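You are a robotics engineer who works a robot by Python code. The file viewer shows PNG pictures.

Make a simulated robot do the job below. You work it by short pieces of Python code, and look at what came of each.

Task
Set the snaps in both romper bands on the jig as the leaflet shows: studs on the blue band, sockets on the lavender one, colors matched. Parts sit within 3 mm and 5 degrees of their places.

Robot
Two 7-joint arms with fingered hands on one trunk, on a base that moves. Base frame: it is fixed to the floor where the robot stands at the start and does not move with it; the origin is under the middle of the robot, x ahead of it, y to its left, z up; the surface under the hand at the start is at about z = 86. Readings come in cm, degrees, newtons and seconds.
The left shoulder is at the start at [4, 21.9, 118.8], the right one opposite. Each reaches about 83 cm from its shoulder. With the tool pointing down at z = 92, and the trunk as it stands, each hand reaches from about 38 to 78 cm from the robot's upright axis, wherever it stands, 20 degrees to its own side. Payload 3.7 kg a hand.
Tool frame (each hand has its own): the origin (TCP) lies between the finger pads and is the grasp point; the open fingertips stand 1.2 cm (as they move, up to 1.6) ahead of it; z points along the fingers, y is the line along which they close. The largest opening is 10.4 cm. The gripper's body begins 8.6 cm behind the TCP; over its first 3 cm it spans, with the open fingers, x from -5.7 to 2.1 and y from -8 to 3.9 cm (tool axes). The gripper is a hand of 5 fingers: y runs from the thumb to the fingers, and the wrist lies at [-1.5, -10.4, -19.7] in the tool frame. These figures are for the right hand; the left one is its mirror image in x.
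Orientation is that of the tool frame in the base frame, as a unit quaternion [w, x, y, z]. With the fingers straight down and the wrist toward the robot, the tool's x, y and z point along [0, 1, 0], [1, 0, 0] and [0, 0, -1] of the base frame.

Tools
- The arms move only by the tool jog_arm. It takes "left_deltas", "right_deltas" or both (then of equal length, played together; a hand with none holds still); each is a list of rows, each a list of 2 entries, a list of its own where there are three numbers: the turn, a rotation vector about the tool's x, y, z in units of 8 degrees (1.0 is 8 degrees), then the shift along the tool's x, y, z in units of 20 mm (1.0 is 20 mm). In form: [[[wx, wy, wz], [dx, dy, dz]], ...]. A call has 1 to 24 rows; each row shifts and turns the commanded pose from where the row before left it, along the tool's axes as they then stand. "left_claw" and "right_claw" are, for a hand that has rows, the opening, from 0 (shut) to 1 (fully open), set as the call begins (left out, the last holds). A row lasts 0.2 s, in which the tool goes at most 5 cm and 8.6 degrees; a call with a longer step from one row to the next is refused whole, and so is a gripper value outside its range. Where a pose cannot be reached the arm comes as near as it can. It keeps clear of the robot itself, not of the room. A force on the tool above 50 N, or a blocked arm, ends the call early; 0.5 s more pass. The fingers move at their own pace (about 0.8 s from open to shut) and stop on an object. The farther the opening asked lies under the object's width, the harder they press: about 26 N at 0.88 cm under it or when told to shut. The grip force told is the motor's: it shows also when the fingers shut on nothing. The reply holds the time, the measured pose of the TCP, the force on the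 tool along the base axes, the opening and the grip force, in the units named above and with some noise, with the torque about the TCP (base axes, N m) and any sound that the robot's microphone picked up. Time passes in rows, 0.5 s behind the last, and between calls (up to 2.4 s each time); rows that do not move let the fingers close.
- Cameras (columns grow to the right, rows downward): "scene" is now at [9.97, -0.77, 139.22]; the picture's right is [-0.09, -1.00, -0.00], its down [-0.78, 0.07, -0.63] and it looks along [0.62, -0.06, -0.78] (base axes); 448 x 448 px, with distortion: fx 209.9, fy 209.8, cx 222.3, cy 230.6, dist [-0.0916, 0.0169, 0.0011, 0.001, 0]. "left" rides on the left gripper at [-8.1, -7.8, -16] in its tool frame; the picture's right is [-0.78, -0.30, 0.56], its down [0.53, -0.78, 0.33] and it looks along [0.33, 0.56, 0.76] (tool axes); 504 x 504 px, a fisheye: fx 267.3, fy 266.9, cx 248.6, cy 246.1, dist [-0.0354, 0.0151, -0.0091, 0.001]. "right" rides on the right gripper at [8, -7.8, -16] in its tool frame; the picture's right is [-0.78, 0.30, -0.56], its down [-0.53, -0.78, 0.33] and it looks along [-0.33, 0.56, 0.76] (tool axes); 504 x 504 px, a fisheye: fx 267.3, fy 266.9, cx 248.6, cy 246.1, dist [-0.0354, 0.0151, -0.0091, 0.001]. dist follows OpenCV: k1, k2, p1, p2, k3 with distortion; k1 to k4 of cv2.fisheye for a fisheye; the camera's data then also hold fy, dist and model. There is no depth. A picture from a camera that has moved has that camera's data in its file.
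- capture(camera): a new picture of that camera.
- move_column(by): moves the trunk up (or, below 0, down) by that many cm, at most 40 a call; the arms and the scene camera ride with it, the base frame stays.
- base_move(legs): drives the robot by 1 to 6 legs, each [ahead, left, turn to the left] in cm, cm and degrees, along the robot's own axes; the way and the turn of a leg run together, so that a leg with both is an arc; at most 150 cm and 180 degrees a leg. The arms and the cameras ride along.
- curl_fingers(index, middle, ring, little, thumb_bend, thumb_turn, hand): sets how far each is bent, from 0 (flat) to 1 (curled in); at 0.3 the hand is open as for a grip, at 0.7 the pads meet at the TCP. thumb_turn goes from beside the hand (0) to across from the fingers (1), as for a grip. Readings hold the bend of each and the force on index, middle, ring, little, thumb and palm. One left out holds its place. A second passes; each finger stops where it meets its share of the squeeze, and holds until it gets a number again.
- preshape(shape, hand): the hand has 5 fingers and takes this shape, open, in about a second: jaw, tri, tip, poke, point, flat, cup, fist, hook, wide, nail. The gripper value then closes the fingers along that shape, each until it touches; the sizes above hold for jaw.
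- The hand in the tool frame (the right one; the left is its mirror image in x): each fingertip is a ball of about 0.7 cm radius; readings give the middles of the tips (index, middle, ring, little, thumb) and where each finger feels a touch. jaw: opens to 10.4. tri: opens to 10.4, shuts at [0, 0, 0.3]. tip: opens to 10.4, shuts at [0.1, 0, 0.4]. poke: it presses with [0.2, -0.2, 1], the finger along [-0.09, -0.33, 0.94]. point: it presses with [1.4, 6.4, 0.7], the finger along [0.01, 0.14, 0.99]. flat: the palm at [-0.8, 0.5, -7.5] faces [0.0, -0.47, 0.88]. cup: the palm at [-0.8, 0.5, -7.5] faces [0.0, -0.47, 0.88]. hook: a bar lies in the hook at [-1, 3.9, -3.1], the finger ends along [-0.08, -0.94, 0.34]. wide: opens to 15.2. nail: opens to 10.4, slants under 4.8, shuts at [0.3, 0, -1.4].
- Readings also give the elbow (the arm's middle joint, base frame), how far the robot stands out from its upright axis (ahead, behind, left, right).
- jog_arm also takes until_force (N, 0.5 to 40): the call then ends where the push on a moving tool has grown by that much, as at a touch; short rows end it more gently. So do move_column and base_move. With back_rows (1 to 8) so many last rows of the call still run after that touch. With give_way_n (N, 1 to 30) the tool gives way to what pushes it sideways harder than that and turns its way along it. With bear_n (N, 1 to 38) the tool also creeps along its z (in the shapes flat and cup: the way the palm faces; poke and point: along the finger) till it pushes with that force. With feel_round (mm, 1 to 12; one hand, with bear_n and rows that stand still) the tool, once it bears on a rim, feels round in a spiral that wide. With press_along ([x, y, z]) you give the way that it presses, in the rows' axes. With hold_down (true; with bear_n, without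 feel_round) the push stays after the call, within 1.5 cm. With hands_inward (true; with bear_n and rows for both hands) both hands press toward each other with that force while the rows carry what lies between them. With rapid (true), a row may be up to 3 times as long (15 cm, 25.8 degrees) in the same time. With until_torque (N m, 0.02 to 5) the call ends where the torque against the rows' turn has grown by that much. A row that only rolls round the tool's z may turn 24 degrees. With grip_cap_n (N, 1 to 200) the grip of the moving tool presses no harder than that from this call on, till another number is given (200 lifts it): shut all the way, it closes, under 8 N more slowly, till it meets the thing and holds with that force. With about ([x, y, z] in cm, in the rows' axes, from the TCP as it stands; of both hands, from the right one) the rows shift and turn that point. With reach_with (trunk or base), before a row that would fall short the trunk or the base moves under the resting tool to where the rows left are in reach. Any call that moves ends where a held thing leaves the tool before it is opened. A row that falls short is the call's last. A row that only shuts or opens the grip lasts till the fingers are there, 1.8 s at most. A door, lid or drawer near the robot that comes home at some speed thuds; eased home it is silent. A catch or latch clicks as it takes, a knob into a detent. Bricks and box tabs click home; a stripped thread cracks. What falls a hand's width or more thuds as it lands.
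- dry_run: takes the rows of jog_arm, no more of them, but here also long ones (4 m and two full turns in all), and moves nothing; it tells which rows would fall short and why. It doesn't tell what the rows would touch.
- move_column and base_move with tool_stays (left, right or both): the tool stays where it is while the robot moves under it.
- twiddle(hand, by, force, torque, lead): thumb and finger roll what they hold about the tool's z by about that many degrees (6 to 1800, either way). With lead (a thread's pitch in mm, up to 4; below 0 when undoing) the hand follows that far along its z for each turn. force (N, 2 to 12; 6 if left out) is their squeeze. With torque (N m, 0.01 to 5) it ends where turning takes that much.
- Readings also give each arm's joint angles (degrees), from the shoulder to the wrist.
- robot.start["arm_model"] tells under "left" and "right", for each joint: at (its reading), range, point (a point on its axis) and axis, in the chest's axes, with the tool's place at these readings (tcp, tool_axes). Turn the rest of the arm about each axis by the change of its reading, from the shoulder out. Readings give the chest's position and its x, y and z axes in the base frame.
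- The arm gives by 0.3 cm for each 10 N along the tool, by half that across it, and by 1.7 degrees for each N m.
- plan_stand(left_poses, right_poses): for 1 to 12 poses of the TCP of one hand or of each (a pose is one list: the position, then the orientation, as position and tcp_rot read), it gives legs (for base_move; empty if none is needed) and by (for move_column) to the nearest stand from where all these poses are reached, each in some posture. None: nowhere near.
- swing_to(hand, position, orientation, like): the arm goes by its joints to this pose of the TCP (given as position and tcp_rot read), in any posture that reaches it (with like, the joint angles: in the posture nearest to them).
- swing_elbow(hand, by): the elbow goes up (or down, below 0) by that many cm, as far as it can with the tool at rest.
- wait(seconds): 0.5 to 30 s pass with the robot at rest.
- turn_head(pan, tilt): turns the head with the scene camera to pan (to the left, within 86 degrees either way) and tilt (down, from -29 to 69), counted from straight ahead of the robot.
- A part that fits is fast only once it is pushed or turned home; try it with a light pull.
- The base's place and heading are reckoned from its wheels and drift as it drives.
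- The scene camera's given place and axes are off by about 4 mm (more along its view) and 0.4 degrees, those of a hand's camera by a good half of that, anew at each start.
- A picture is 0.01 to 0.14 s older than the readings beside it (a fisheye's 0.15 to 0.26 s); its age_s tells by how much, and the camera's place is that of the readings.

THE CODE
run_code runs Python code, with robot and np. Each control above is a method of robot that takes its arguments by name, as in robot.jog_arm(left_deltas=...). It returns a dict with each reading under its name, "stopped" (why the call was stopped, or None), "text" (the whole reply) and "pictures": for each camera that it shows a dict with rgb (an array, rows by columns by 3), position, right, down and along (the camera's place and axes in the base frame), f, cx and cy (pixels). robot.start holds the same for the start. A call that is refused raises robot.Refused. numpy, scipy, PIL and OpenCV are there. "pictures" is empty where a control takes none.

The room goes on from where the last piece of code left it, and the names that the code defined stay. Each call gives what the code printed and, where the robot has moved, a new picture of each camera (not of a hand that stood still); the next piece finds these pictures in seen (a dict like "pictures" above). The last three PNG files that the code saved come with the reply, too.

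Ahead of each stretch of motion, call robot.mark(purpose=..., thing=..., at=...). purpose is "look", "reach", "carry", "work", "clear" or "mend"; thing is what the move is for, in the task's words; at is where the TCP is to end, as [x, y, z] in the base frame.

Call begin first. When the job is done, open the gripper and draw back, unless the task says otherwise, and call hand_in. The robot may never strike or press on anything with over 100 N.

Request:
begin()

```text
The code runs in /workdir/runs/start0.
t: 0.0
left_position: [50.76, 18.46, 117.2]
left_tcp_rot: [-0.001, 0.707, 0.707, -0.001]
left_wrist_force: [1.3, 0.3, 0.5]
left_moment: [0.02, 0.0, 0.01]
left_opening: 10.37
left_finger_force: 0.1
left_shape: jaw
left_bend: [0.3, 0.3, 0.3, 0.3, 0.3, 0.97]
left_finger forces: [0.1, 0.0, 0.0, 0.0, 0.0, 0.1]
left_fingertips: [[-0.63, 5.74, 0.27], [1.08, 5.94, 0.36], [2.86, 5.98, -0.01], [4.31, 5.71, -2.01], [0.03, -5.86, 0.24]]
left_joint angles: [90.4, 40.8, -54.3, 104.8, 65.6, -105.2, 52.1]
left_elbow: [29.38, 41.42, 120.18]
right_position: [48.75, -31.39, 110.46]
right_tcp_rot: [-0.001, 0.707, 0.707, -0.001]
right_wrist_force: [0.2, 0.2, -0.4]
right_moment: [0.0, 0.01, -0.03]
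right_opening: 10.37
right_finger_force: 0.0
right_shape: jaw
right_bend: [0.3, 0.3, 0.3, 0.3, 0.3, 0.97]
right_finger forces: [0.0, 0.0, 0.0, 0.0, 0.1, 0.0]
right_fingertips: [[0.58, 5.8, 0.26], [-1.1, 5.91, 0.45], [-2.91, 5.86, 0.0], [-4.31, 5.75, -1.92], [0.02, -5.91, 0.18]]
right_joint angles: [69.2, 61.7, -40.1, 111.5, -113.7, 94.5, -142.5]
right_elbow: [19.53, -48.93, 114.39]
trunk travel left (down, up): [-42.5, 4.6]
robot x, y, heading: [-0.01, 0.31, 0.1]
stands out: [58.4, 32.6, 49.1, 57.1]
chest position: [0.29, -0.12, 118.62]
chest axes: [[1.0, 0.0, -0.0023], [0.0, 1.0, 0.0006], [0.0023, -0.0006, 1.0]]
head pan, tilt: [-5.1, 51.0]
at 0 s; pictures: scene, right, left
```

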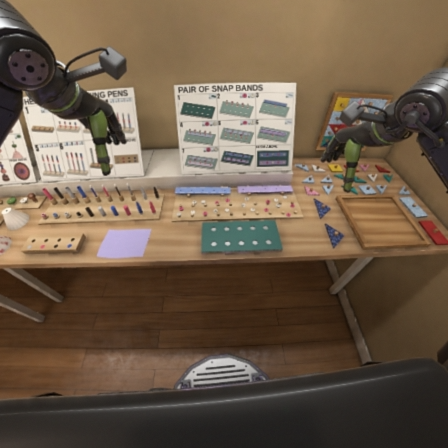

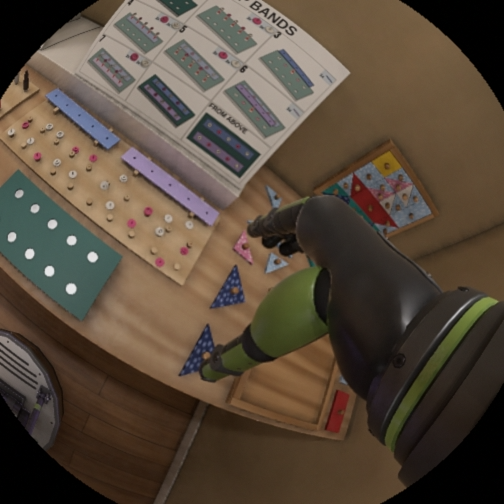

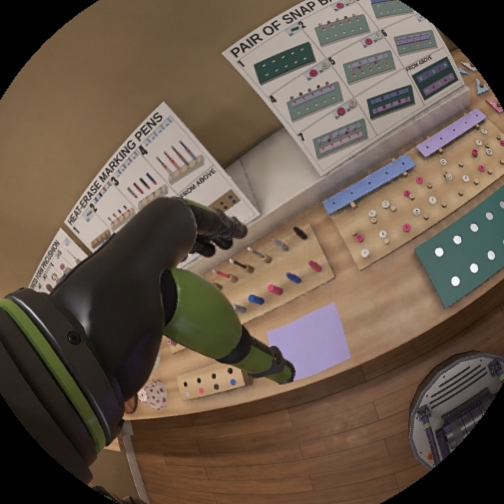

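```python
import numpy as np, cv2, os
from PIL import Image
print(robot.start.keys())
P=robot.start['pictures']
for k,v in P.items():
    print(k,{a:b for a,b in v.items() if a!='rgb'})
def crop(img,x0,y0,x1,y1,s,name):
    c=img[y0:y1,x0:x1]
    c=cv2.resize(c,None,fx=s,fy=s,interpolation=cv2.INTER_CUBIC)
    Image.fromarray(c).save(name)
crop(P['scene']['rgb'],160,75,320,260,6,'a.png')
crop(P['right']['rgb'],0,0,360,330,3,'b.png')
crop(P['left']['rgb'],210,0,504,320,3,'c.png')
print(robot.start['arm_model'])
print([m for m in dir(robot) if not m.startswith('_')])
```

```text
dict_keys(['stopped', 'text', 't', 'left_position', 'left_tcp_rot', 'left_wrist_force', 'left_moment', 'left_opening', 'left_finger_force', 'left_shape', 'left_bend', 'left_finger forces', 'left_fingertips', 'left_joint angles', 'left_elbow', 'right_position', 'right_tcp_rot', 'right_wrist_force', 'right_moment', 'right_opening', 'right_finger_force', 'right_shape', 'right_bend', 'right_finger forces', 'right_fingertips', 'right_joint angles', 'right_elbow', 'trunk travel left (down, up)', 'robot x, y, heading', 'stands out', 'chest position', 'chest axes', 'head pan, tilt', 'pictures', 'arm_model'])
scene {'position': array([  9.97,  -0.77, 139.22]), 'right': array([-8.95e-02, -9.96e-01, -4.00e-04]), 'down': array([-0.7757,  0.0699, -0.6272]), 'along': array([ 0.6247, -0.0558, -0.7789]), 'f': 209.9, 'cx': 222.3, 'cy': 230.6, 'fy': 209.8, 'dist': array([-0.0916,  0.0169,  0.0011,  0.001 ,  0.    ]), 'model': 'radial', 'age_s': 0.088}
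right {'position': array([ 41.03, -23.44, 126.44]), 'right': array([ 0.2964, -0.7756,  0.5573]), 'down': array([-0.7775, -0.5349, -0.3308]), 'along': array([ 0.5547, -0.3354, -0.7615]), 'f': 267.3, 'cx': 248.6, 'cy': 246.1, 'fy': 266.9, 'dist': array([-0.0354,  0.0151, -0.0091,  0.001 ]), 'model': 'fisheye', 'age_s': 0.247}
left {'position': array([ 43.22,  10.55, 133.05]), 'right': array([-0.2971, -0.7759, -0.5565]), 'down': array([-0.777 ,  0.5353, -0.3314]), 'along': array([ 0.5549,  0.3339, -0.7619]), 'f': 267.3, 'cx': 248.6, 'cy': 246.1, 'fy': 266.9, 'dist': array([-0.0354,  0.0151, -0.0091,  0.001 ]), 'model': 'fisheye', 'age_s': 0.183}
{'left': {'at': [90.35, 40.78, -54.28, 104.83, 65.58, -105.17, 52.11], 'range': [[-66.0, 170.0], [-23.0, 147.0], [-147.0, 147.0], [2.0, 144.0], [-164.0, 164.0], [-115.0, 115.0], [-172.0, 172.0]], 'point': [[3.73, 15.13, 0.06], [3.73, 21.98, 0.05], [10.93, 28.2, 0.11], [28.79, 41.47, 1.42], [33.47, 35.29, 7.05], [39.72, 20.13, 18.35], [43.05, 20.13, 13.97]], 'axis': [[0.0, -1.0, 0.0006], [-0.0084, 0.0006, 1.0], [-0.7572, -0.6532, -0.006], [0.3881, -0.4425, -0.8084], [-0.3141, 0.7612, -0.5674], [-0.6285, -0.6146, -0.4766], [-0.6046, 0.0006, 0.7965]], 'slides': [False, False, False, False, False, False, False], 'tcp': [50.24, 18.62, -1.34], 'tool_axes': [[-0.0001, 1.0, -0.0008], [1.0, 0.0001, 0.0035], [0.0035, -0.0008, -1.0]]}, 'right': {'at': [69.18, 61.73, -40.1, 111.55, -113.7, 94.51, -142.48], 'range': [[-66.0, 170.0], [-23.0, 147.0], [-147.0, 147.0], [2.0, 144.0], [-164.0, 164.0], [-115.0, 115.0], [-172.0, 172.0]], 'point': [[3.73, -14.99, 0.08], [3.73, -21.84, 0.08], [7.94, -30.23, -1.51], [19.38, -49.17, -4.18], [26.25, -44.89, 0.95], [37.84, -32.8, 11.71], [41.17, -32.8, 7.33]], 'axis': [[0.0, -1.0, 0.0006], [-0.3533, -0.0006,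 -0.9355], [0.443, -0.8809, -0.1668], [-0.4027, -0.3617, 0.8408], [0.5823, 0.6076, 0.5402], [-0.4849, 0.7929, -0.3691], [0.6048, -0.0009, -0.7964]], 'slides': [False, False, False, False, False, False, False], 'tcp': [48.36, -31.32, -7.98], 'tool_axes': [[0.0002, 1.0, -0.001], [1.0, -0.0002, 0.0037], [0.0037, -0.001, -1.0]]}}
['Refused', 'start']
at 0 s; pictures: a.png, b.png, c.png
```

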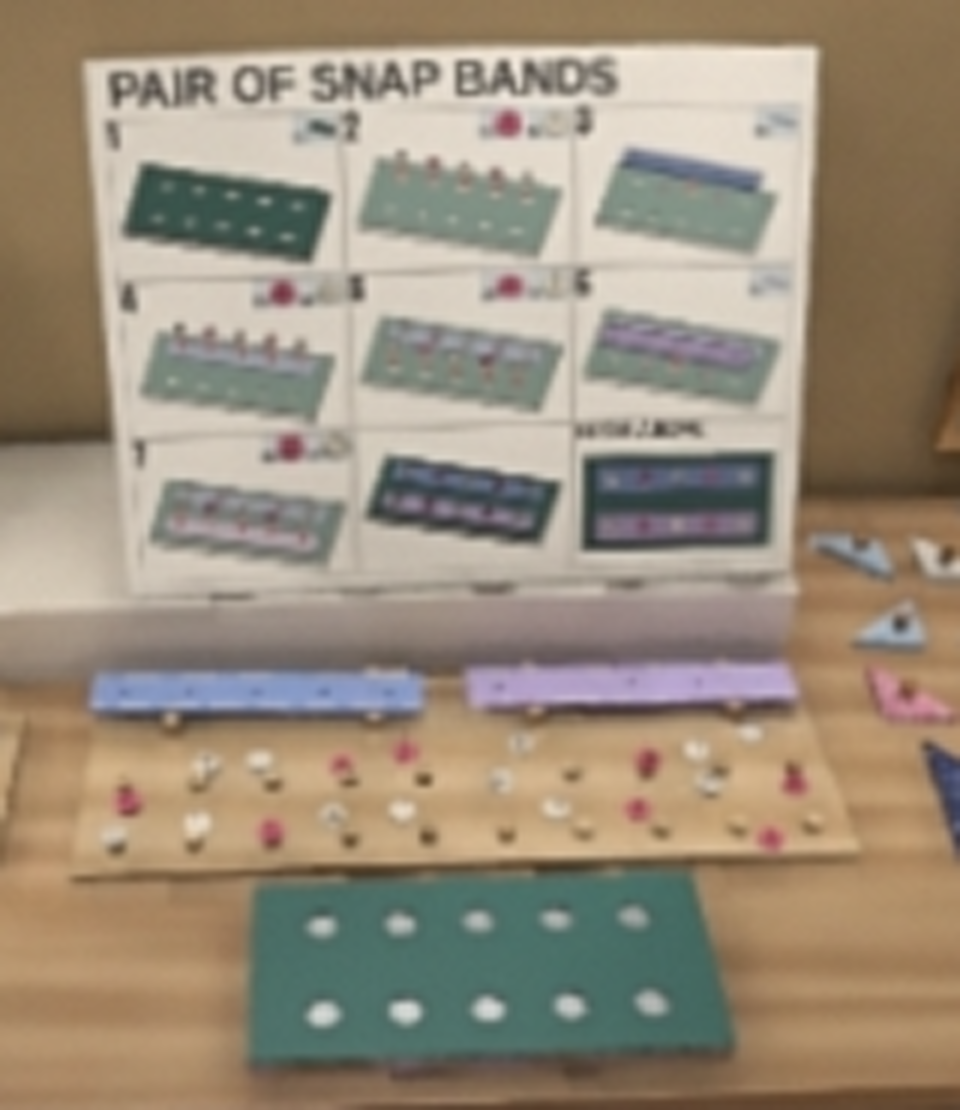

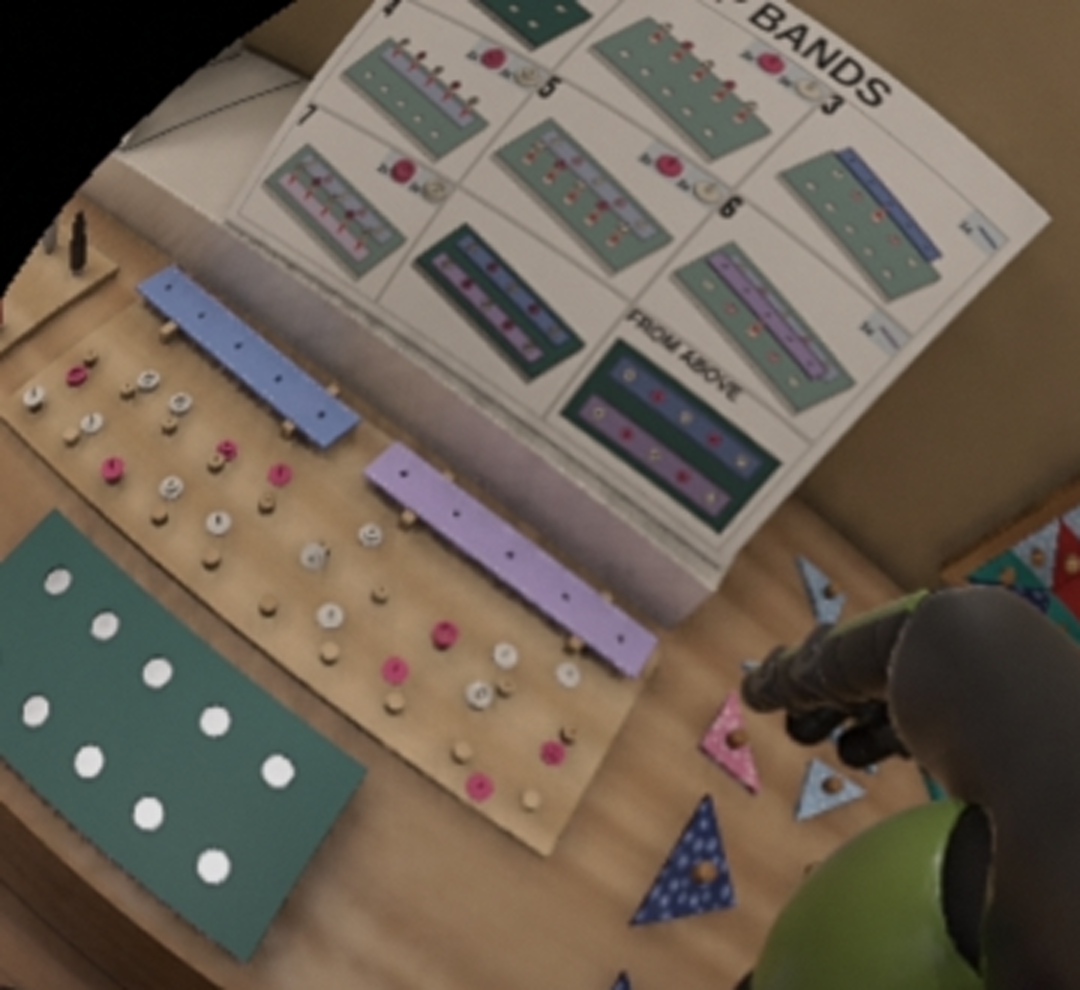

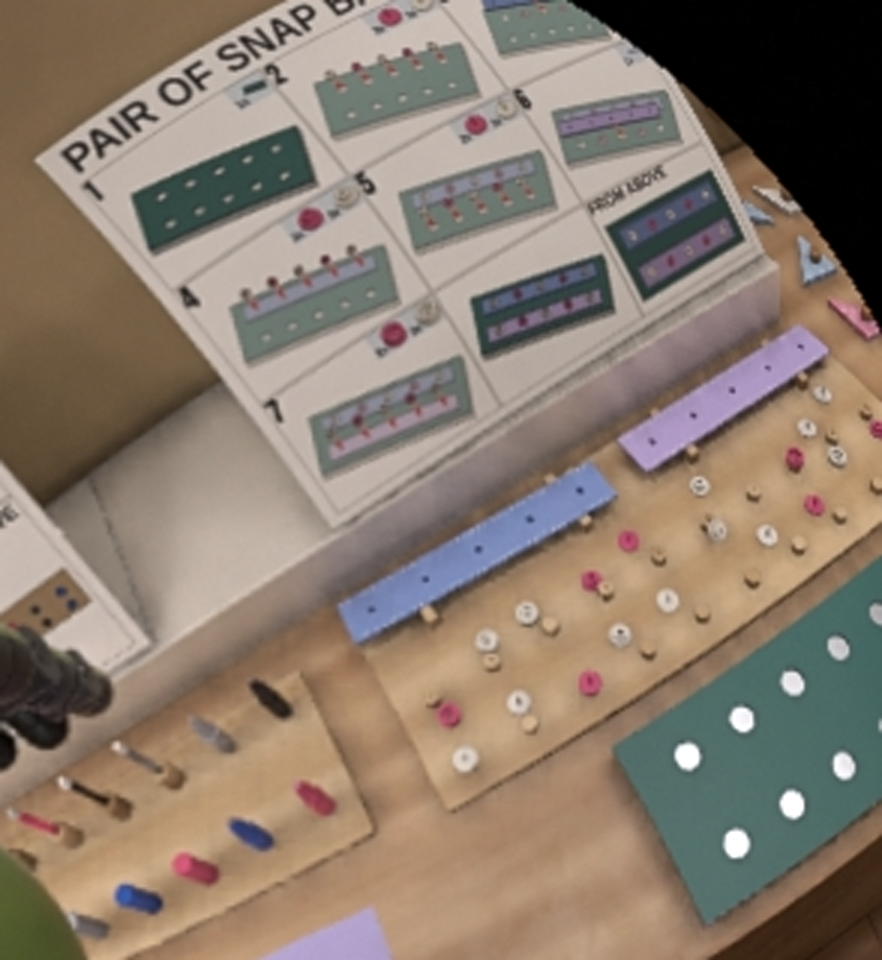

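```python
def cap(cam,n=1):
    ims=[]
    for i in range(n):
        r=robot.capture(camera=cam)
        p=r['pictures'][cam]
        ims.append(p['rgb'].astype(np.float32))
    q=dict(p); q['rgb']=np.clip(np.mean(ims,0),0,255).astype(np.uint8); q['f32']=np.mean(ims,0)
    return q
def Rof(p): return np.array([p['right'],p['down'],p['along']])
def proj(p,X):
    X=np.atleast_2d(np.asarray(X,float))
    c=(X-p['position'])@Rof(p).T
    d=p['dist']
    if p['model']=='fisheye':
        r=np.hypot(c[:,0],c[:,1]); th=np.arctan2(r,c[:,2])
        td=th*(1+d[0]*th**2+d[1]*th**4+d[2]*th**6+d[3]*th**8)
        s=td/np.maximum(r,1e-9)
        u=c[:,0]*s; v=c[:,1]*s
    else:
        x=c[:,0]/c[:,2]; y=c[:,1]/c[:,2]; r2=x*x+y*y
        k=1+d[0]*r2+d[1]*r2**2+d[4]*r2**3
        u=x*k+2*d[2]*x*y+d[3]*(r2+2*x*x); v=y*k+d[2]*(r2+2*y*y)+2*d[3]*x*y
    return np.stack([p['cx']+p['f']*u,p['cy']+p['fy']*v],1)
def ray(p,uv):
    uv=np.atleast_2d(np.asarray(uv,float))
    u=(uv[:,0]-p['cx'])/p['f']; v=(uv[:,1]-p['cy'])/p['fy']; d=p['dist']
    if p['model']=='fisheye':
        td=np.hypot(u,v); th=td.copy()
        for i in range(30):
            th=td/(1+d[0]*th**2+d[1]*th**4+d[2]*th**6+d[3]*th**8)
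        s=np.sin(th)/np.maximum(td,1e-9)
        c=np.stack([u*s,v*s,np.cos(th)],1)
    else:
        x=u.copy(); y=v.copy()
        for i in range(30):
            r2=x*x+y*y; k=1+d[0]*r2+d[1]*r2**2+d[4]*r2**3
            x=(u-2*d[2]*x*y-d[3]*(r2+2*x*x))/k; y=(v-d[2]*(r2+2*y*y)-2*d[3]*x*y)/k
        c=np.stack([x,y,np.ones_like(x)],1); c/=np.linalg.norm(c,axis=1,keepdims=True)
    return c@Rof(p)
def onz(p,uv,z):
    r=ray(p,uv); t=(z-p['position'][2])/r[:,2]
    return p['position']+r*t[:,None]
def tri(obs):
    A=np.zeros((3,3)); b=np.zeros(3)
    for p,uv in obs:
        r=ray(p,uv)[0]; M=np.eye(3)-np.outer(r,r); A+=M; b+=M@p['position']
    X=np.linalg.solve(A,b)
    return X,[np.round(proj(p,X)[0]-uv,1) for p,uv in obs]
def plane_view(p,O,U,V,w,h,s):
    gx,gy=np.meshgrid(np.arange(int(w*s))/s,np.arange(int(h*s))/s)
    X=np.asarray(O)+gx[...,None]*np.asarray(U)+gy[...,None]*np.asarray(V)
    uv=proj(p,X.reshape(-1,3)).reshape(gx.shape+(2,)).astype(np.float32)
    return cv2.remap(p['rgb'],uv[...,0],uv[...,1],cv2.INTER_CUBIC)
def top(p,x0,x1,y0,y1,z,s=25,grid=True):
    im=plane_view(p,[x1,y1,z],[0,-1,0],[-1,0,0],y1-y0,x1-x0,s).copy()
    if grid:
        st=5 if (y1-y0)>20 else 1
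        for x in range(int(np.ceil(x0)),int(x1)+1):
            if x%st==0:
                r=int((x1-x)*s); cv2.line(im,(0,r),(8,r),(255,255,0),1); cv2.putText(im,str(x),(10,r+4),0,0.4,(255,255,0),1)
        for y in range(int(np.ceil(y0)),int(y1)+1):
            if y%st==0:
                c=int((y1-y)*s); cv2.line(im,(c,0),(c,8),(255,255,0),1); cv2.putText(im,str(y),(c-8,20),0,0.4,(255,255,0),1)
    return im
def save(im,n): Image.fromarray(im).save(n)
import time
t0=time.time()
S0=cap('scene',8); R0=cap('right',8); L0=cap('left',8)
print(time.time()-t0)
print(tri([(S0,(160+322/6,75+925/6)),(R0,(57/3,581/3)),(L0,(210+687/3,757/3))]))
print(tri([(S0,(160+634/6,75+915/6)),(R0,(278/3,771/3)),(L0,(210+878/3,612/3))]))
print(tri([(S0,(160+272/6,75+833/6)),(R0,(113/3,469/3)),(L0,(210+590/3,683/3))]))
print(tri([(S0,(160+124/6,75+692/6)),(R0,(168/3,287/3)),(L0,(210+371/3,609/3))]))
print('leaf',tri([(S0,(160+135/6,75+592/6)),(R0,(228/3,220/3)),(L0,(210+333/3,525/3))]))
print('leaf',tri([(S0,(160+85/6,75+62/6)),(L0,(210+36/3,158/3))]))
print('leaf',tri([(S0,(160+818/6,75+47/6)),(R0,(1050/3,217/3))]))
print('leaf',tri([(S0,(160+792/6,75+575/6)),(R0,(722/3,562/3))]))
save(top(S0,35,72,-32,16,87,22),'a.png')
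save(top(R0,35,72,-32,16,87,22),'b.png')
save(top(L0,35,72,-32,16,87,22),'c.png')
```

```text
10.594911336898804
(array([52.71179877, -1.56163372, 87.47185966]), [array([-0.8, -0.9]), array([1. , 1.3]), array([0.7, 1.2])])
(array([ 51.90984912, -18.35110385,  87.47761136]), [array([-0.7, -0.9]), array([1.8, 0.8]), array([0.6, 2.1])])
(array([59.81127815,  0.85572267, 87.50913379]), [array([-0.8, -1.2]), array([0.9, 1.5]), array([0.8, 1.5])])
(array([72.38429824,  9.69867158, 88.11018473]), [array([-0.9, -1.3]), array([0.7, 1.2]), array([1.3, 1.4])])
leaf (array([76.52706389,  8.54481705, 92.41483596]), [array([-0.9, -0.9]), array([1. , 0.3]), array([1.6, 1.3])])
leaf (array([ 93.41466924,   8.4051858 , 117.55265277]), [array([-0. , -1.4]), array([1.2, 1.7])])
leaf (array([ 87.36548293, -32.53955495, 118.86175247]), [array([ 0.3, -0.5]), array([-0.9,  0.2])])
leaf (array([ 75.09185895, -32.98505808,  92.40387148]), [array([-1. , -1.3]), array([-0.1,  3.4])])
at 0 s; pictures: a.png, b.png, c.png
```

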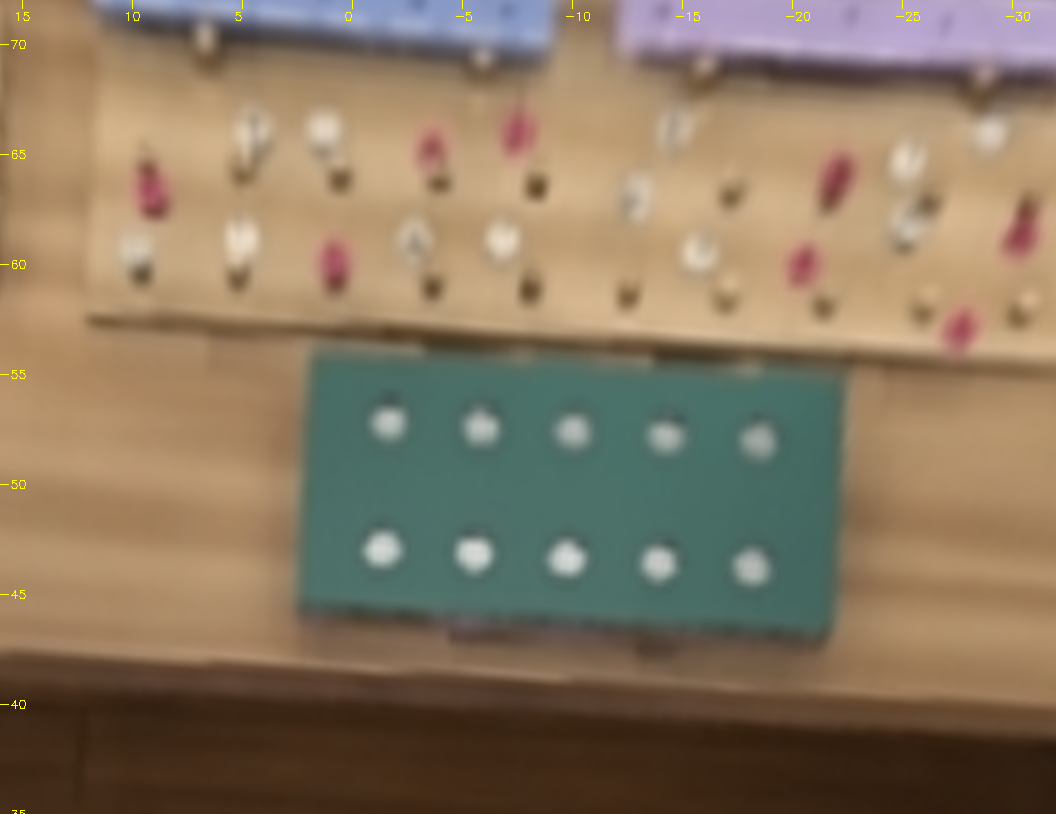

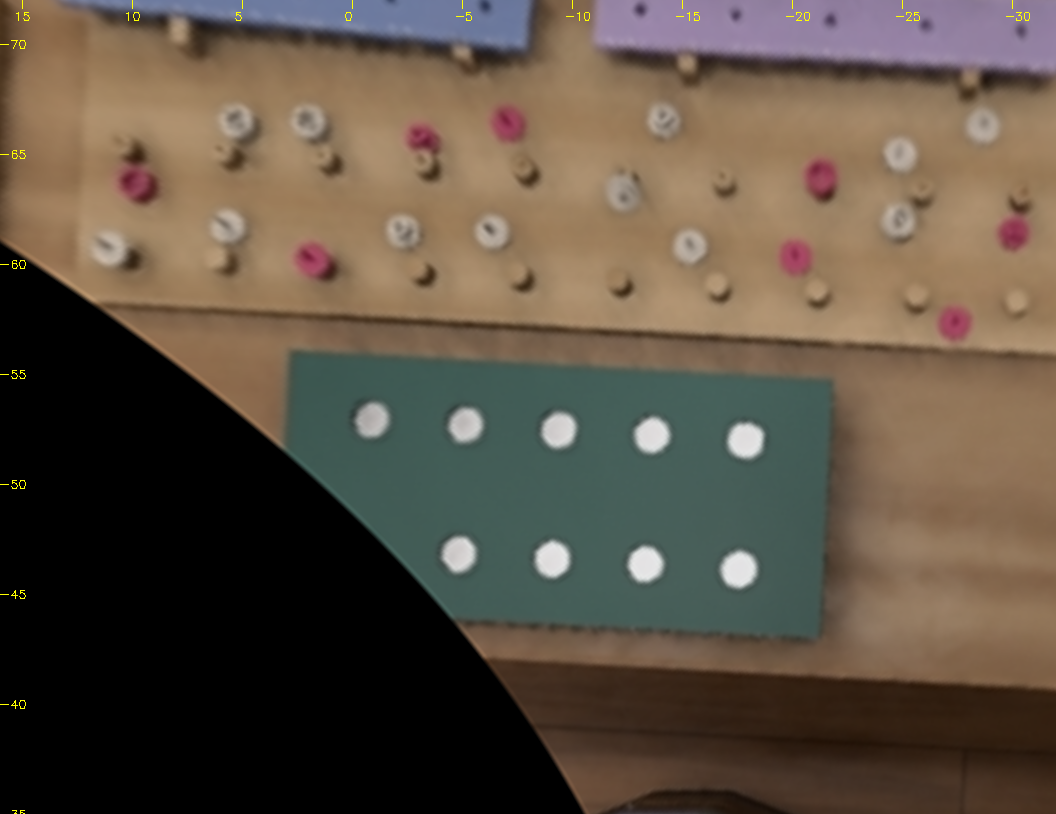

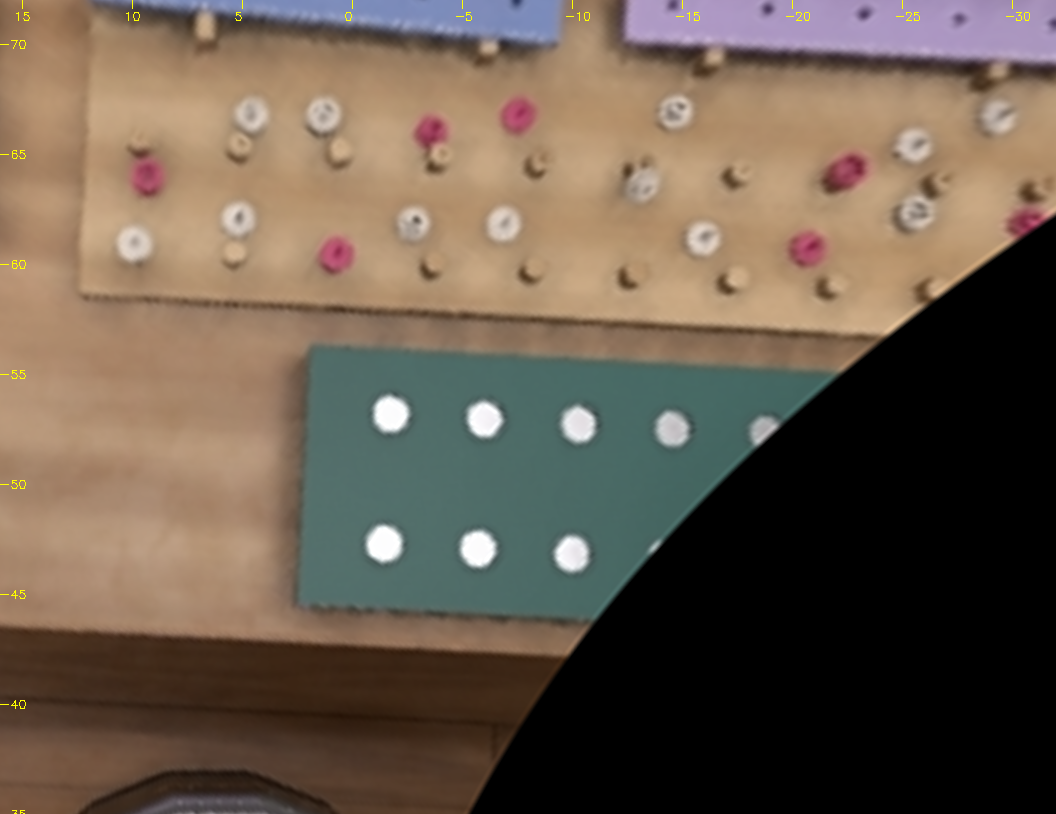

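```python
BL=np.array([76.5,8.5,92.4]); BR=np.array([75.1,-33,92.4]); TR=np.array([87.4,-32.5,118.9])
U=(BR-BL)/np.linalg.norm(BR-BL); V=BR-TR; V=V-U*(V@U); H=np.linalg.norm(V); V/=H
O=BL-V*(H+1)-U*1
save(plane_view(S0,O,U,V,44,H+2,28),'a.png')
save(plane_view(R0,O,U,V,44,H+2,28),'b.png')
save(plane_view(L0,O,U,V,44,H+2,28),'c.png')
```

```text
at 0 s; pictures: a.png, b.png, c.png
```

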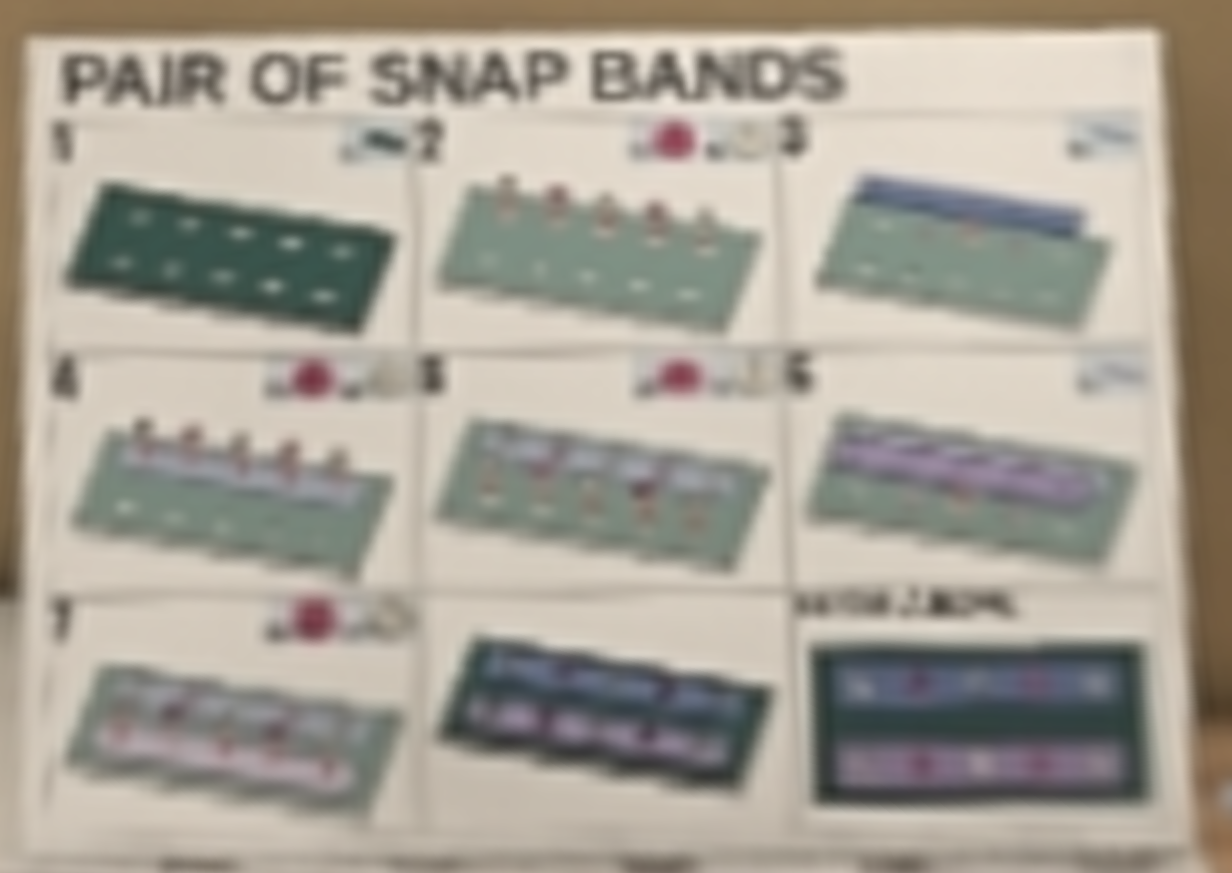

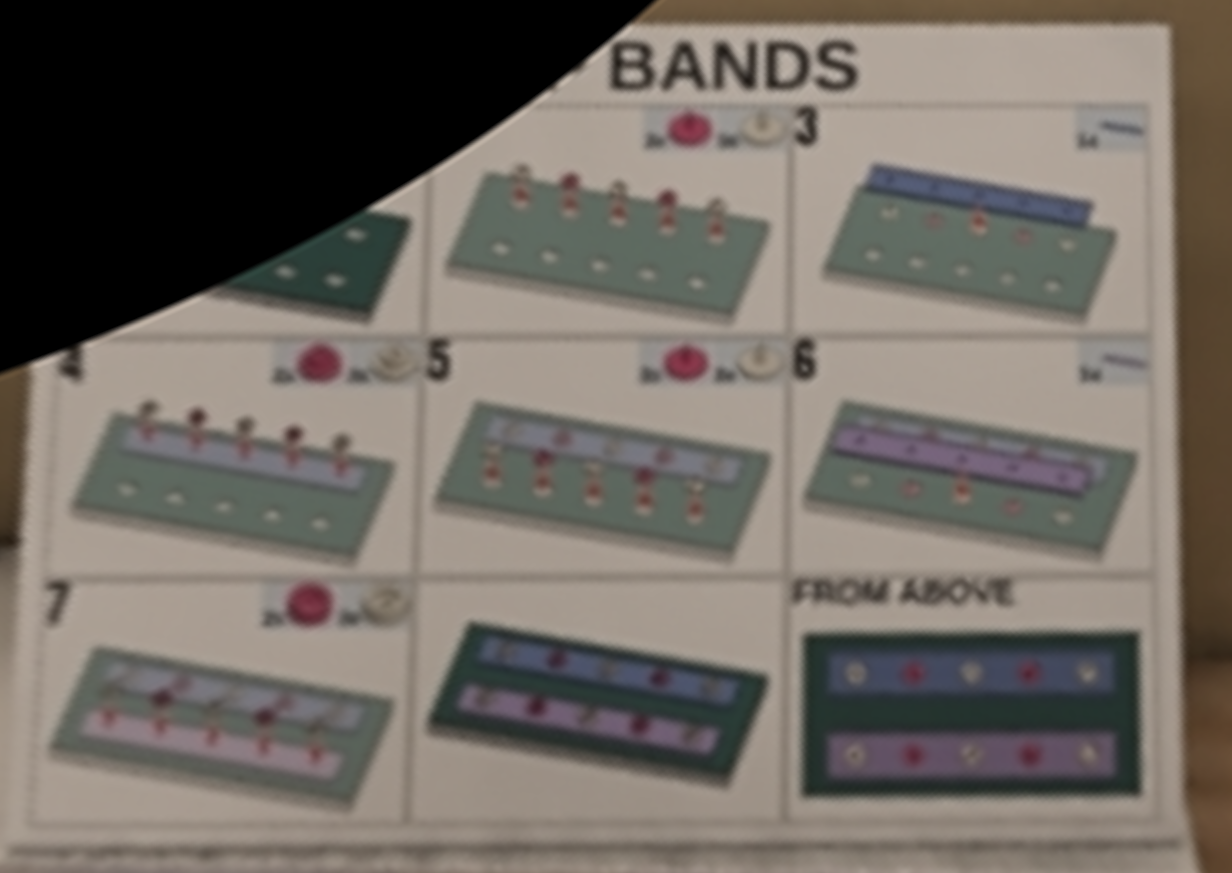

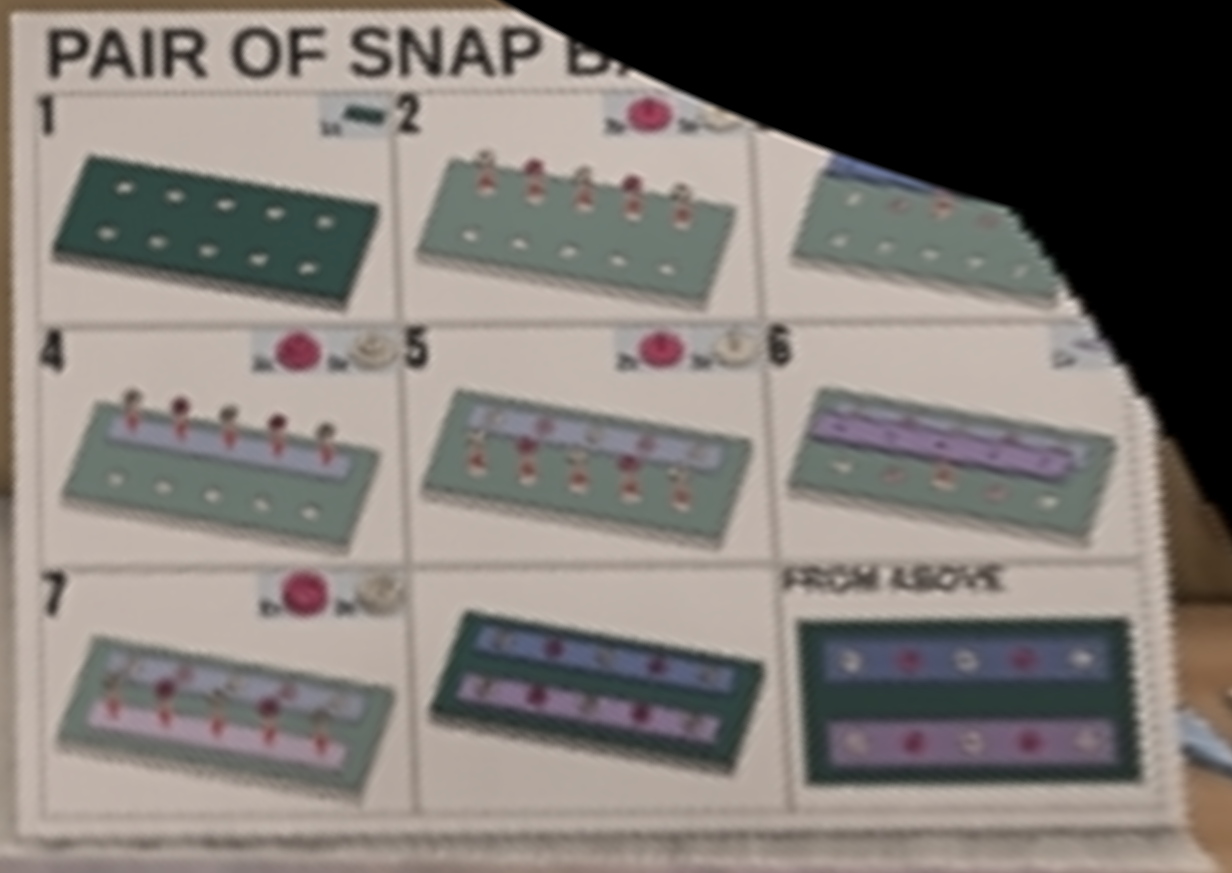

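```python
from scipy.spatial.transform import Rotation as Rot
def q2R(q): return Rot.from_quat([q[1],q[2],q[3],q[0]]).as_matrix()
for i in range(5):
    r=robot.capture(camera='left'); p=r['pictures']['left']
    print({k:r[k] for k in r if k in('t','left_position','left_tcp_rot','left_wrist_force')},p['position'],p['along'])
print(r.keys()); print(r['text'])
def fromtop(c,r_,x1=72,y1=16,s=22,z=87): return np.array([x1-r_/s,y1-c/s,z])
def t3(s_,r_,l_):
    o=[(P_,proj(P_,fromtop(*a))[0]) for P_,a in((S0,s_),(R0,r_),(L0,l_)) if a]
    return np.round(tri(o)[0],2)
print('cap',t3((503,241),(492,231),(504,223)))
print('cap',t3((700,254),(690,246),(703,239)))
print('cap',t3((803,265),(795,257),(808,248)))
print('pink on post',t3((840,170),(821,175),(850,169)))
print('lean',t3((637,197),(623,193),(643,184)))
print('post',t3(None,(717,284),(735,278)))
print('die',t3((573,431),(559,429),(578,424)))
print('tray corner',t3((88,315),None,(82,293)))
save(top(L0,55,76,-10,14,87,48),'a.png')
save(top(R0,55,76,-34,-10,87,48),'b.png')
```

```text
{} [ 43.22  10.55 133.05] [ 0.5549  0.3339 -0.7619]
{} [ 43.22  10.55 133.05] [ 0.5549  0.3339 -0.7619]
{} [ 43.22  10.55 133.05] [ 0.5549  0.3339 -0.7619]
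{} [ 43.22  10.55 133.05] [ 0.5549  0.3339 -0.7619]
{} [ 43.22  10.55 133.05] [ 0.5549  0.3339 -0.7619]
dict_keys(['stopped', 'text', 'taken', 'pictures'])
taken
cap [61.43 -6.71 87.14]
cap [ 60.72 -15.66  87.19]
cap [ 60.31 -20.41  87.1 ]
pink on post [ 63.45 -21.62  88.15]
lean [ 62.97 -12.73  87.56]
post [ 58.84 -16.77  87.97]
die [52.33 -9.86 87.57]
tray corner [59.24 12.38 85.31]
at 0 s; pictures: a.png, b.png
```

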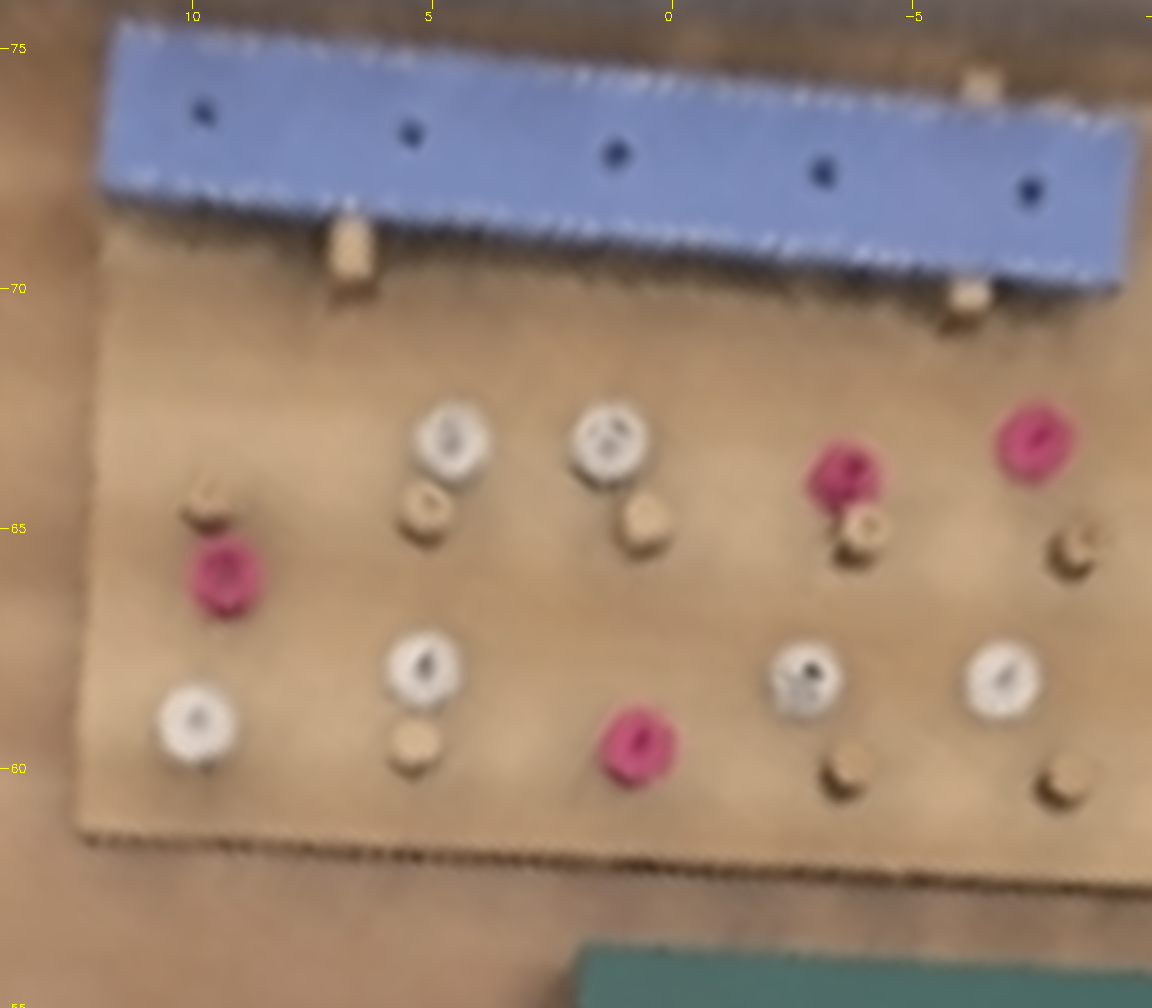

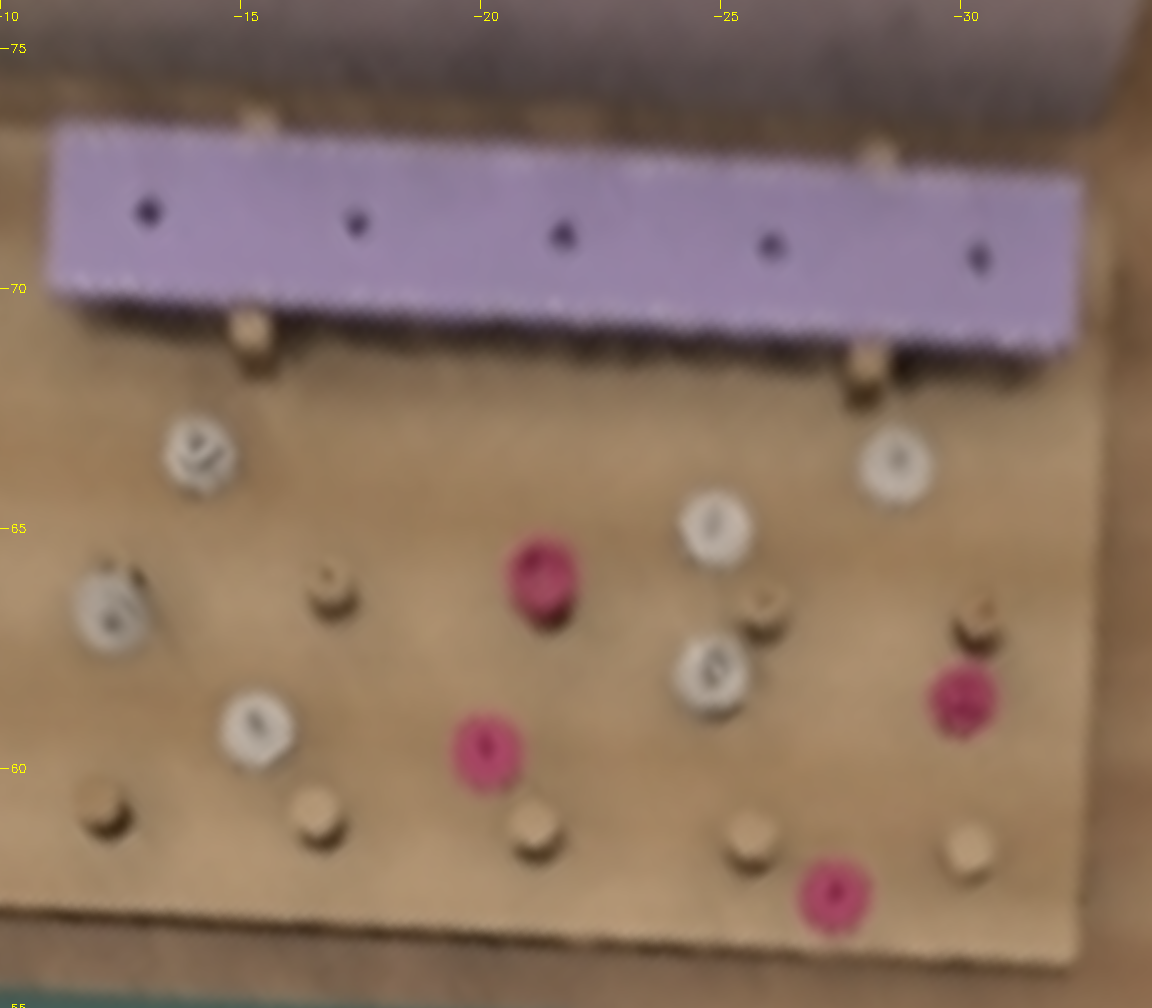

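```python
RD=np.array([[0,1,0],[1,0,0],[0,0,-1.]])  # columns: tool x,y,z in base
def Rz(d): return Rot.from_euler('z',d,degrees=True).as_matrix()
def Ry(d): return Rot.from_euler('y',d,degrees=True).as_matrix()
def Rx(d): return Rot.from_euler('x',d,degrees=True).as_matrix()
ST=dict(robot.start)
def upd(r):
    global ST
    for k,v in r.items():
        ST[k]=v
    return r
def pose(h): return np.array(ST[h+'_position'],float),q2R(ST[h+'_tcp_rot'])
def tips(h):
    p,R=pose(h); return p+np.array(ST[h+'_fingertips'])@R.T
def show(h):
    p,R=pose(h); T=tips(h)
    print(h,'t',ST['t'],'pos',p,'rot err',np.round(Rot.from_matrix(R@RD.T).as_rotvec(degrees=True),2),'F',ST[h+'_wrist_force'],'open',ST[h+'_opening'],'grip',ST[h+'_finger_force'],'ff',ST[h+'_finger forces'],'stopped',ST['stopped'])
    print('   idx',np.round(T[0],2),'thumb',np.round(T[4],2),'mid',np.round((T[0]+T[4])/2,2),'tool',ST[h+'_fingertips'])
def rows_from(poses,p0,R0_):
    rows=[]; p=p0; R=R0_
    for q,Q in poses:
        w=Rot.from_matrix(R.T@Q).as_rotvec(degrees=True)/8
        d=R.T@(q-p)/2
        rows.append([[float(x) for x in w],[float(x) for x in d]]); p=q; R=Q
    return rows
def path(p0,R0_,wps,R1,vmax=3.6,wmax=6.5,nmin=2,n=None,round_=2.0):
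    pts=[np.array(p0,float)]+[np.array(w,float) for w in wps]
    dense=[pts[0]]
    for i in range(1,len(pts)-1):
        a,b,c=pts[i-1],pts[i],pts[i+1]
        la,lc=np.linalg.norm(b-a),np.linalg.norm(c-b)
        ra=min(round_,la*0.5); rc=min(round_,lc*0.5)
        A=b+(a-b)/max(la,1e-9)*ra; C=b+(c-b)/max(lc,1e-9)*rc
        for t in np.linspace(0,1,9): dense.append((1-t)**2*A+2*t*(1-t)*b+t*t*C)
    dense.append(pts[-1]); dense=np.array(dense)
    s=np.r_[0,np.cumsum(np.linalg.norm(np.diff(dense,axis=0),axis=1)+1e-9)]
    L=s[-1]; rv=Rot.from_matrix(R1@R0_.T).as_rotvec(); ang=np.degrees(np.linalg.norm(rv))
    if n is None: n=int(min(24,max(nmin,np.ceil(1.33*L/vmax+0.5),np.ceil(1.33*ang/wmax))))
    tt=np.linspace(0,1,401); v=np.minimum(1,np.minimum(tt,1-tt)/0.25+1e-6); u=np.cumsum(v); u=(u-u[0])/(u[-1]-u[0])
    out=[]
    for k in range(1,n+1):
        f=np.interp(k/n,tt,u)
        out.append((np.array([np.interp(f*L,s,dense[:,j]) for j in range(3)]),Rot.from_rotvec(rv*f).as_matrix()@R0_))
    return out
def go(h,wps,R1=None,claw=None,hold=0,dry=False,vmax=3.6,n=None,round_=2.0,**kw):
    p0,R0_=pose(h)
    if R1 is None: R1=R0_
    wps=np.atleast_2d(np.array(wps,float))
    rows=rows_from(path(p0,R0_,wps,R1,vmax=vmax,n=n,round_=round_),p0,R0_)+[[[0,0,0],[0,0,0]]]*hold
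    a={h+'_deltas':rows}
    if dry: return robot.dry_run(**a)['text']
    if claw is not None: a[h+'_claw']=float(claw)
    r=upd(robot.jog_arm(**a,**kw)); show(h); return r
print(go('left',[[60.3,9.8,95]],RD,dry=True))
robot.mark(purpose='reach',thing='white cap',at=[60.3,9.8,89])
r=upd(robot.preshape(shape='nail',hand='left')); show('left')
r=go('left',[[60.3,9.8,95]],RD,claw=0.26)
print(r['text'])
L1=cap('left',6)
save(cv2.resize(L1['rgb'],None,fx=2,fy=2,interpolation=cv2.INTER_CUBIC),'a.png')
save(top(L1,55,76,-10,14,87,48),'b.png')
```

```text
every row is in reach
left fingertips at the last pose, as now bent (base frame): [[66.1, 9.3, 94.8], [66.2, 11.0, 94.7], [66.3, 12.7, 95.1], [66.0, 14.2, 97.0], [54.4, 9.9, 94.9]]
left t 0.9 pos [ 50.72  18.44 117.22] rot err [0.08 0.08 0.  ] F [-0.8, 0.3, 0.5] open 10.32 grip 0.0 ff [0.1, 0.0, 0.0, 0.0, 0.0, 0.0] stopped None
   idx [ 56.54  18.41 116.92] thumb [ 44.86  18.47 116.99] mid [ 50.7   18.44 116.96] tool [[-0.03, 5.82, 0.29], [0.9, -0.3, -4.29], [2.53, -0.83, -5.06], [3.56, -0.92, -5.46], [0.03, -5.86, 0.24]]
left t 4.2 pos [60.29  9.91 95.05] rot err [0.08 0.08 0.  ] F [-0.5, 0.4, 0.5] open 2.71 grip 0.1 ff [0.0, 0.0, 0.0, 0.0, 0.1, 0.1] stopped None
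   idx [62.25  9.73 96.55] thumb [58.18  9.7  96.55] mid [60.22  9.71 96.55] tool [[-0.18, 1.96, -1.5], [1.0, -0.43, -4.71], [2.53, -0.7, -5.52], [3.55, -0.85, -6.22], [-0.21, -2.11, -1.5]]
t: 4.2
left_position: [60.29, 9.91, 95.05]
left_tcp_rot: [-0.001, 0.707, 0.707, 0.0]
left_wrist_force: [-0.5, 0.4, 0.5]
left_moment: [-0.03, 0.0, 0.0]
left_opening: 2.71
left_finger_force: 0.1
left_shape: nail
left_bend: [0.71, 0.93, 0.95, 0.96, 0.5, 1.0]
left_finger forces: [0.0, 0.0, 0.0, 0.0, 0.1, 0.1]
left_fingertips: [[-0.18, 1.96, -1.5], [1.0, -0.43, -4.71], [2.53, -0.7, -5.52], [3.55, -0.85, -6.22], [-0.21, -2.11, -1.5]]
left_joint angles: [73.0, 27.0, -71.4, 87.5, 43.4, -78.9, 57.1]
left_elbow: [31.98, 34.7, 110.49]
right_position: [48.76, -31.42, 110.46]
right_tcp_rot: [-0.001, 0.707, 0.707, 0.0]
right_wrist_force: [0.0, 0.2, 0.3]
right_moment: [0.02, -0.03, 0.0]
right_opening: 10.37
right_finger_force: 0.1
right_shape: jaw
right_bend: [0.3, 0.3, 0.3, 0.3, 0.3, 0.97]
right_finger forces: [0.1, 0.0, 0.0, 0.1, 0.0, 0.0]
right_fingertips: [[0.58, 5.8, 0.26], [-1.1, 5.91, 0.45], [-2.91, 5.86, 0.0], [-4.31, 5.75, -1.92], [0.02, -5.91, 0.18]]
right_joint angles: [69.7, 61.5, -40.0, 111.3, -113.5, 95.0, -142.6]
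right_elbow: [19.8, -49.35, 114.48]
left joints allow a turn about the tool's z of: [100.0, -100.0]
trunk travel left (down, up): [-42.5, 4.6]
robot x, y, heading: [-0.01, 0.31, 0.1]
stands out: [66.5, 32.8, 41.9, 57.1]
chest position: [0.28, -0.08, 118.52]
chest axes: [[1.0, 0.0, -0.0026], [0.0, 1.0, 0.001], [0.0026, -0.001, 1.0]]
head pan, tilt: [-5.1, 51.0]
at 4 s; pictures: scene, left, a.png, b.png
```

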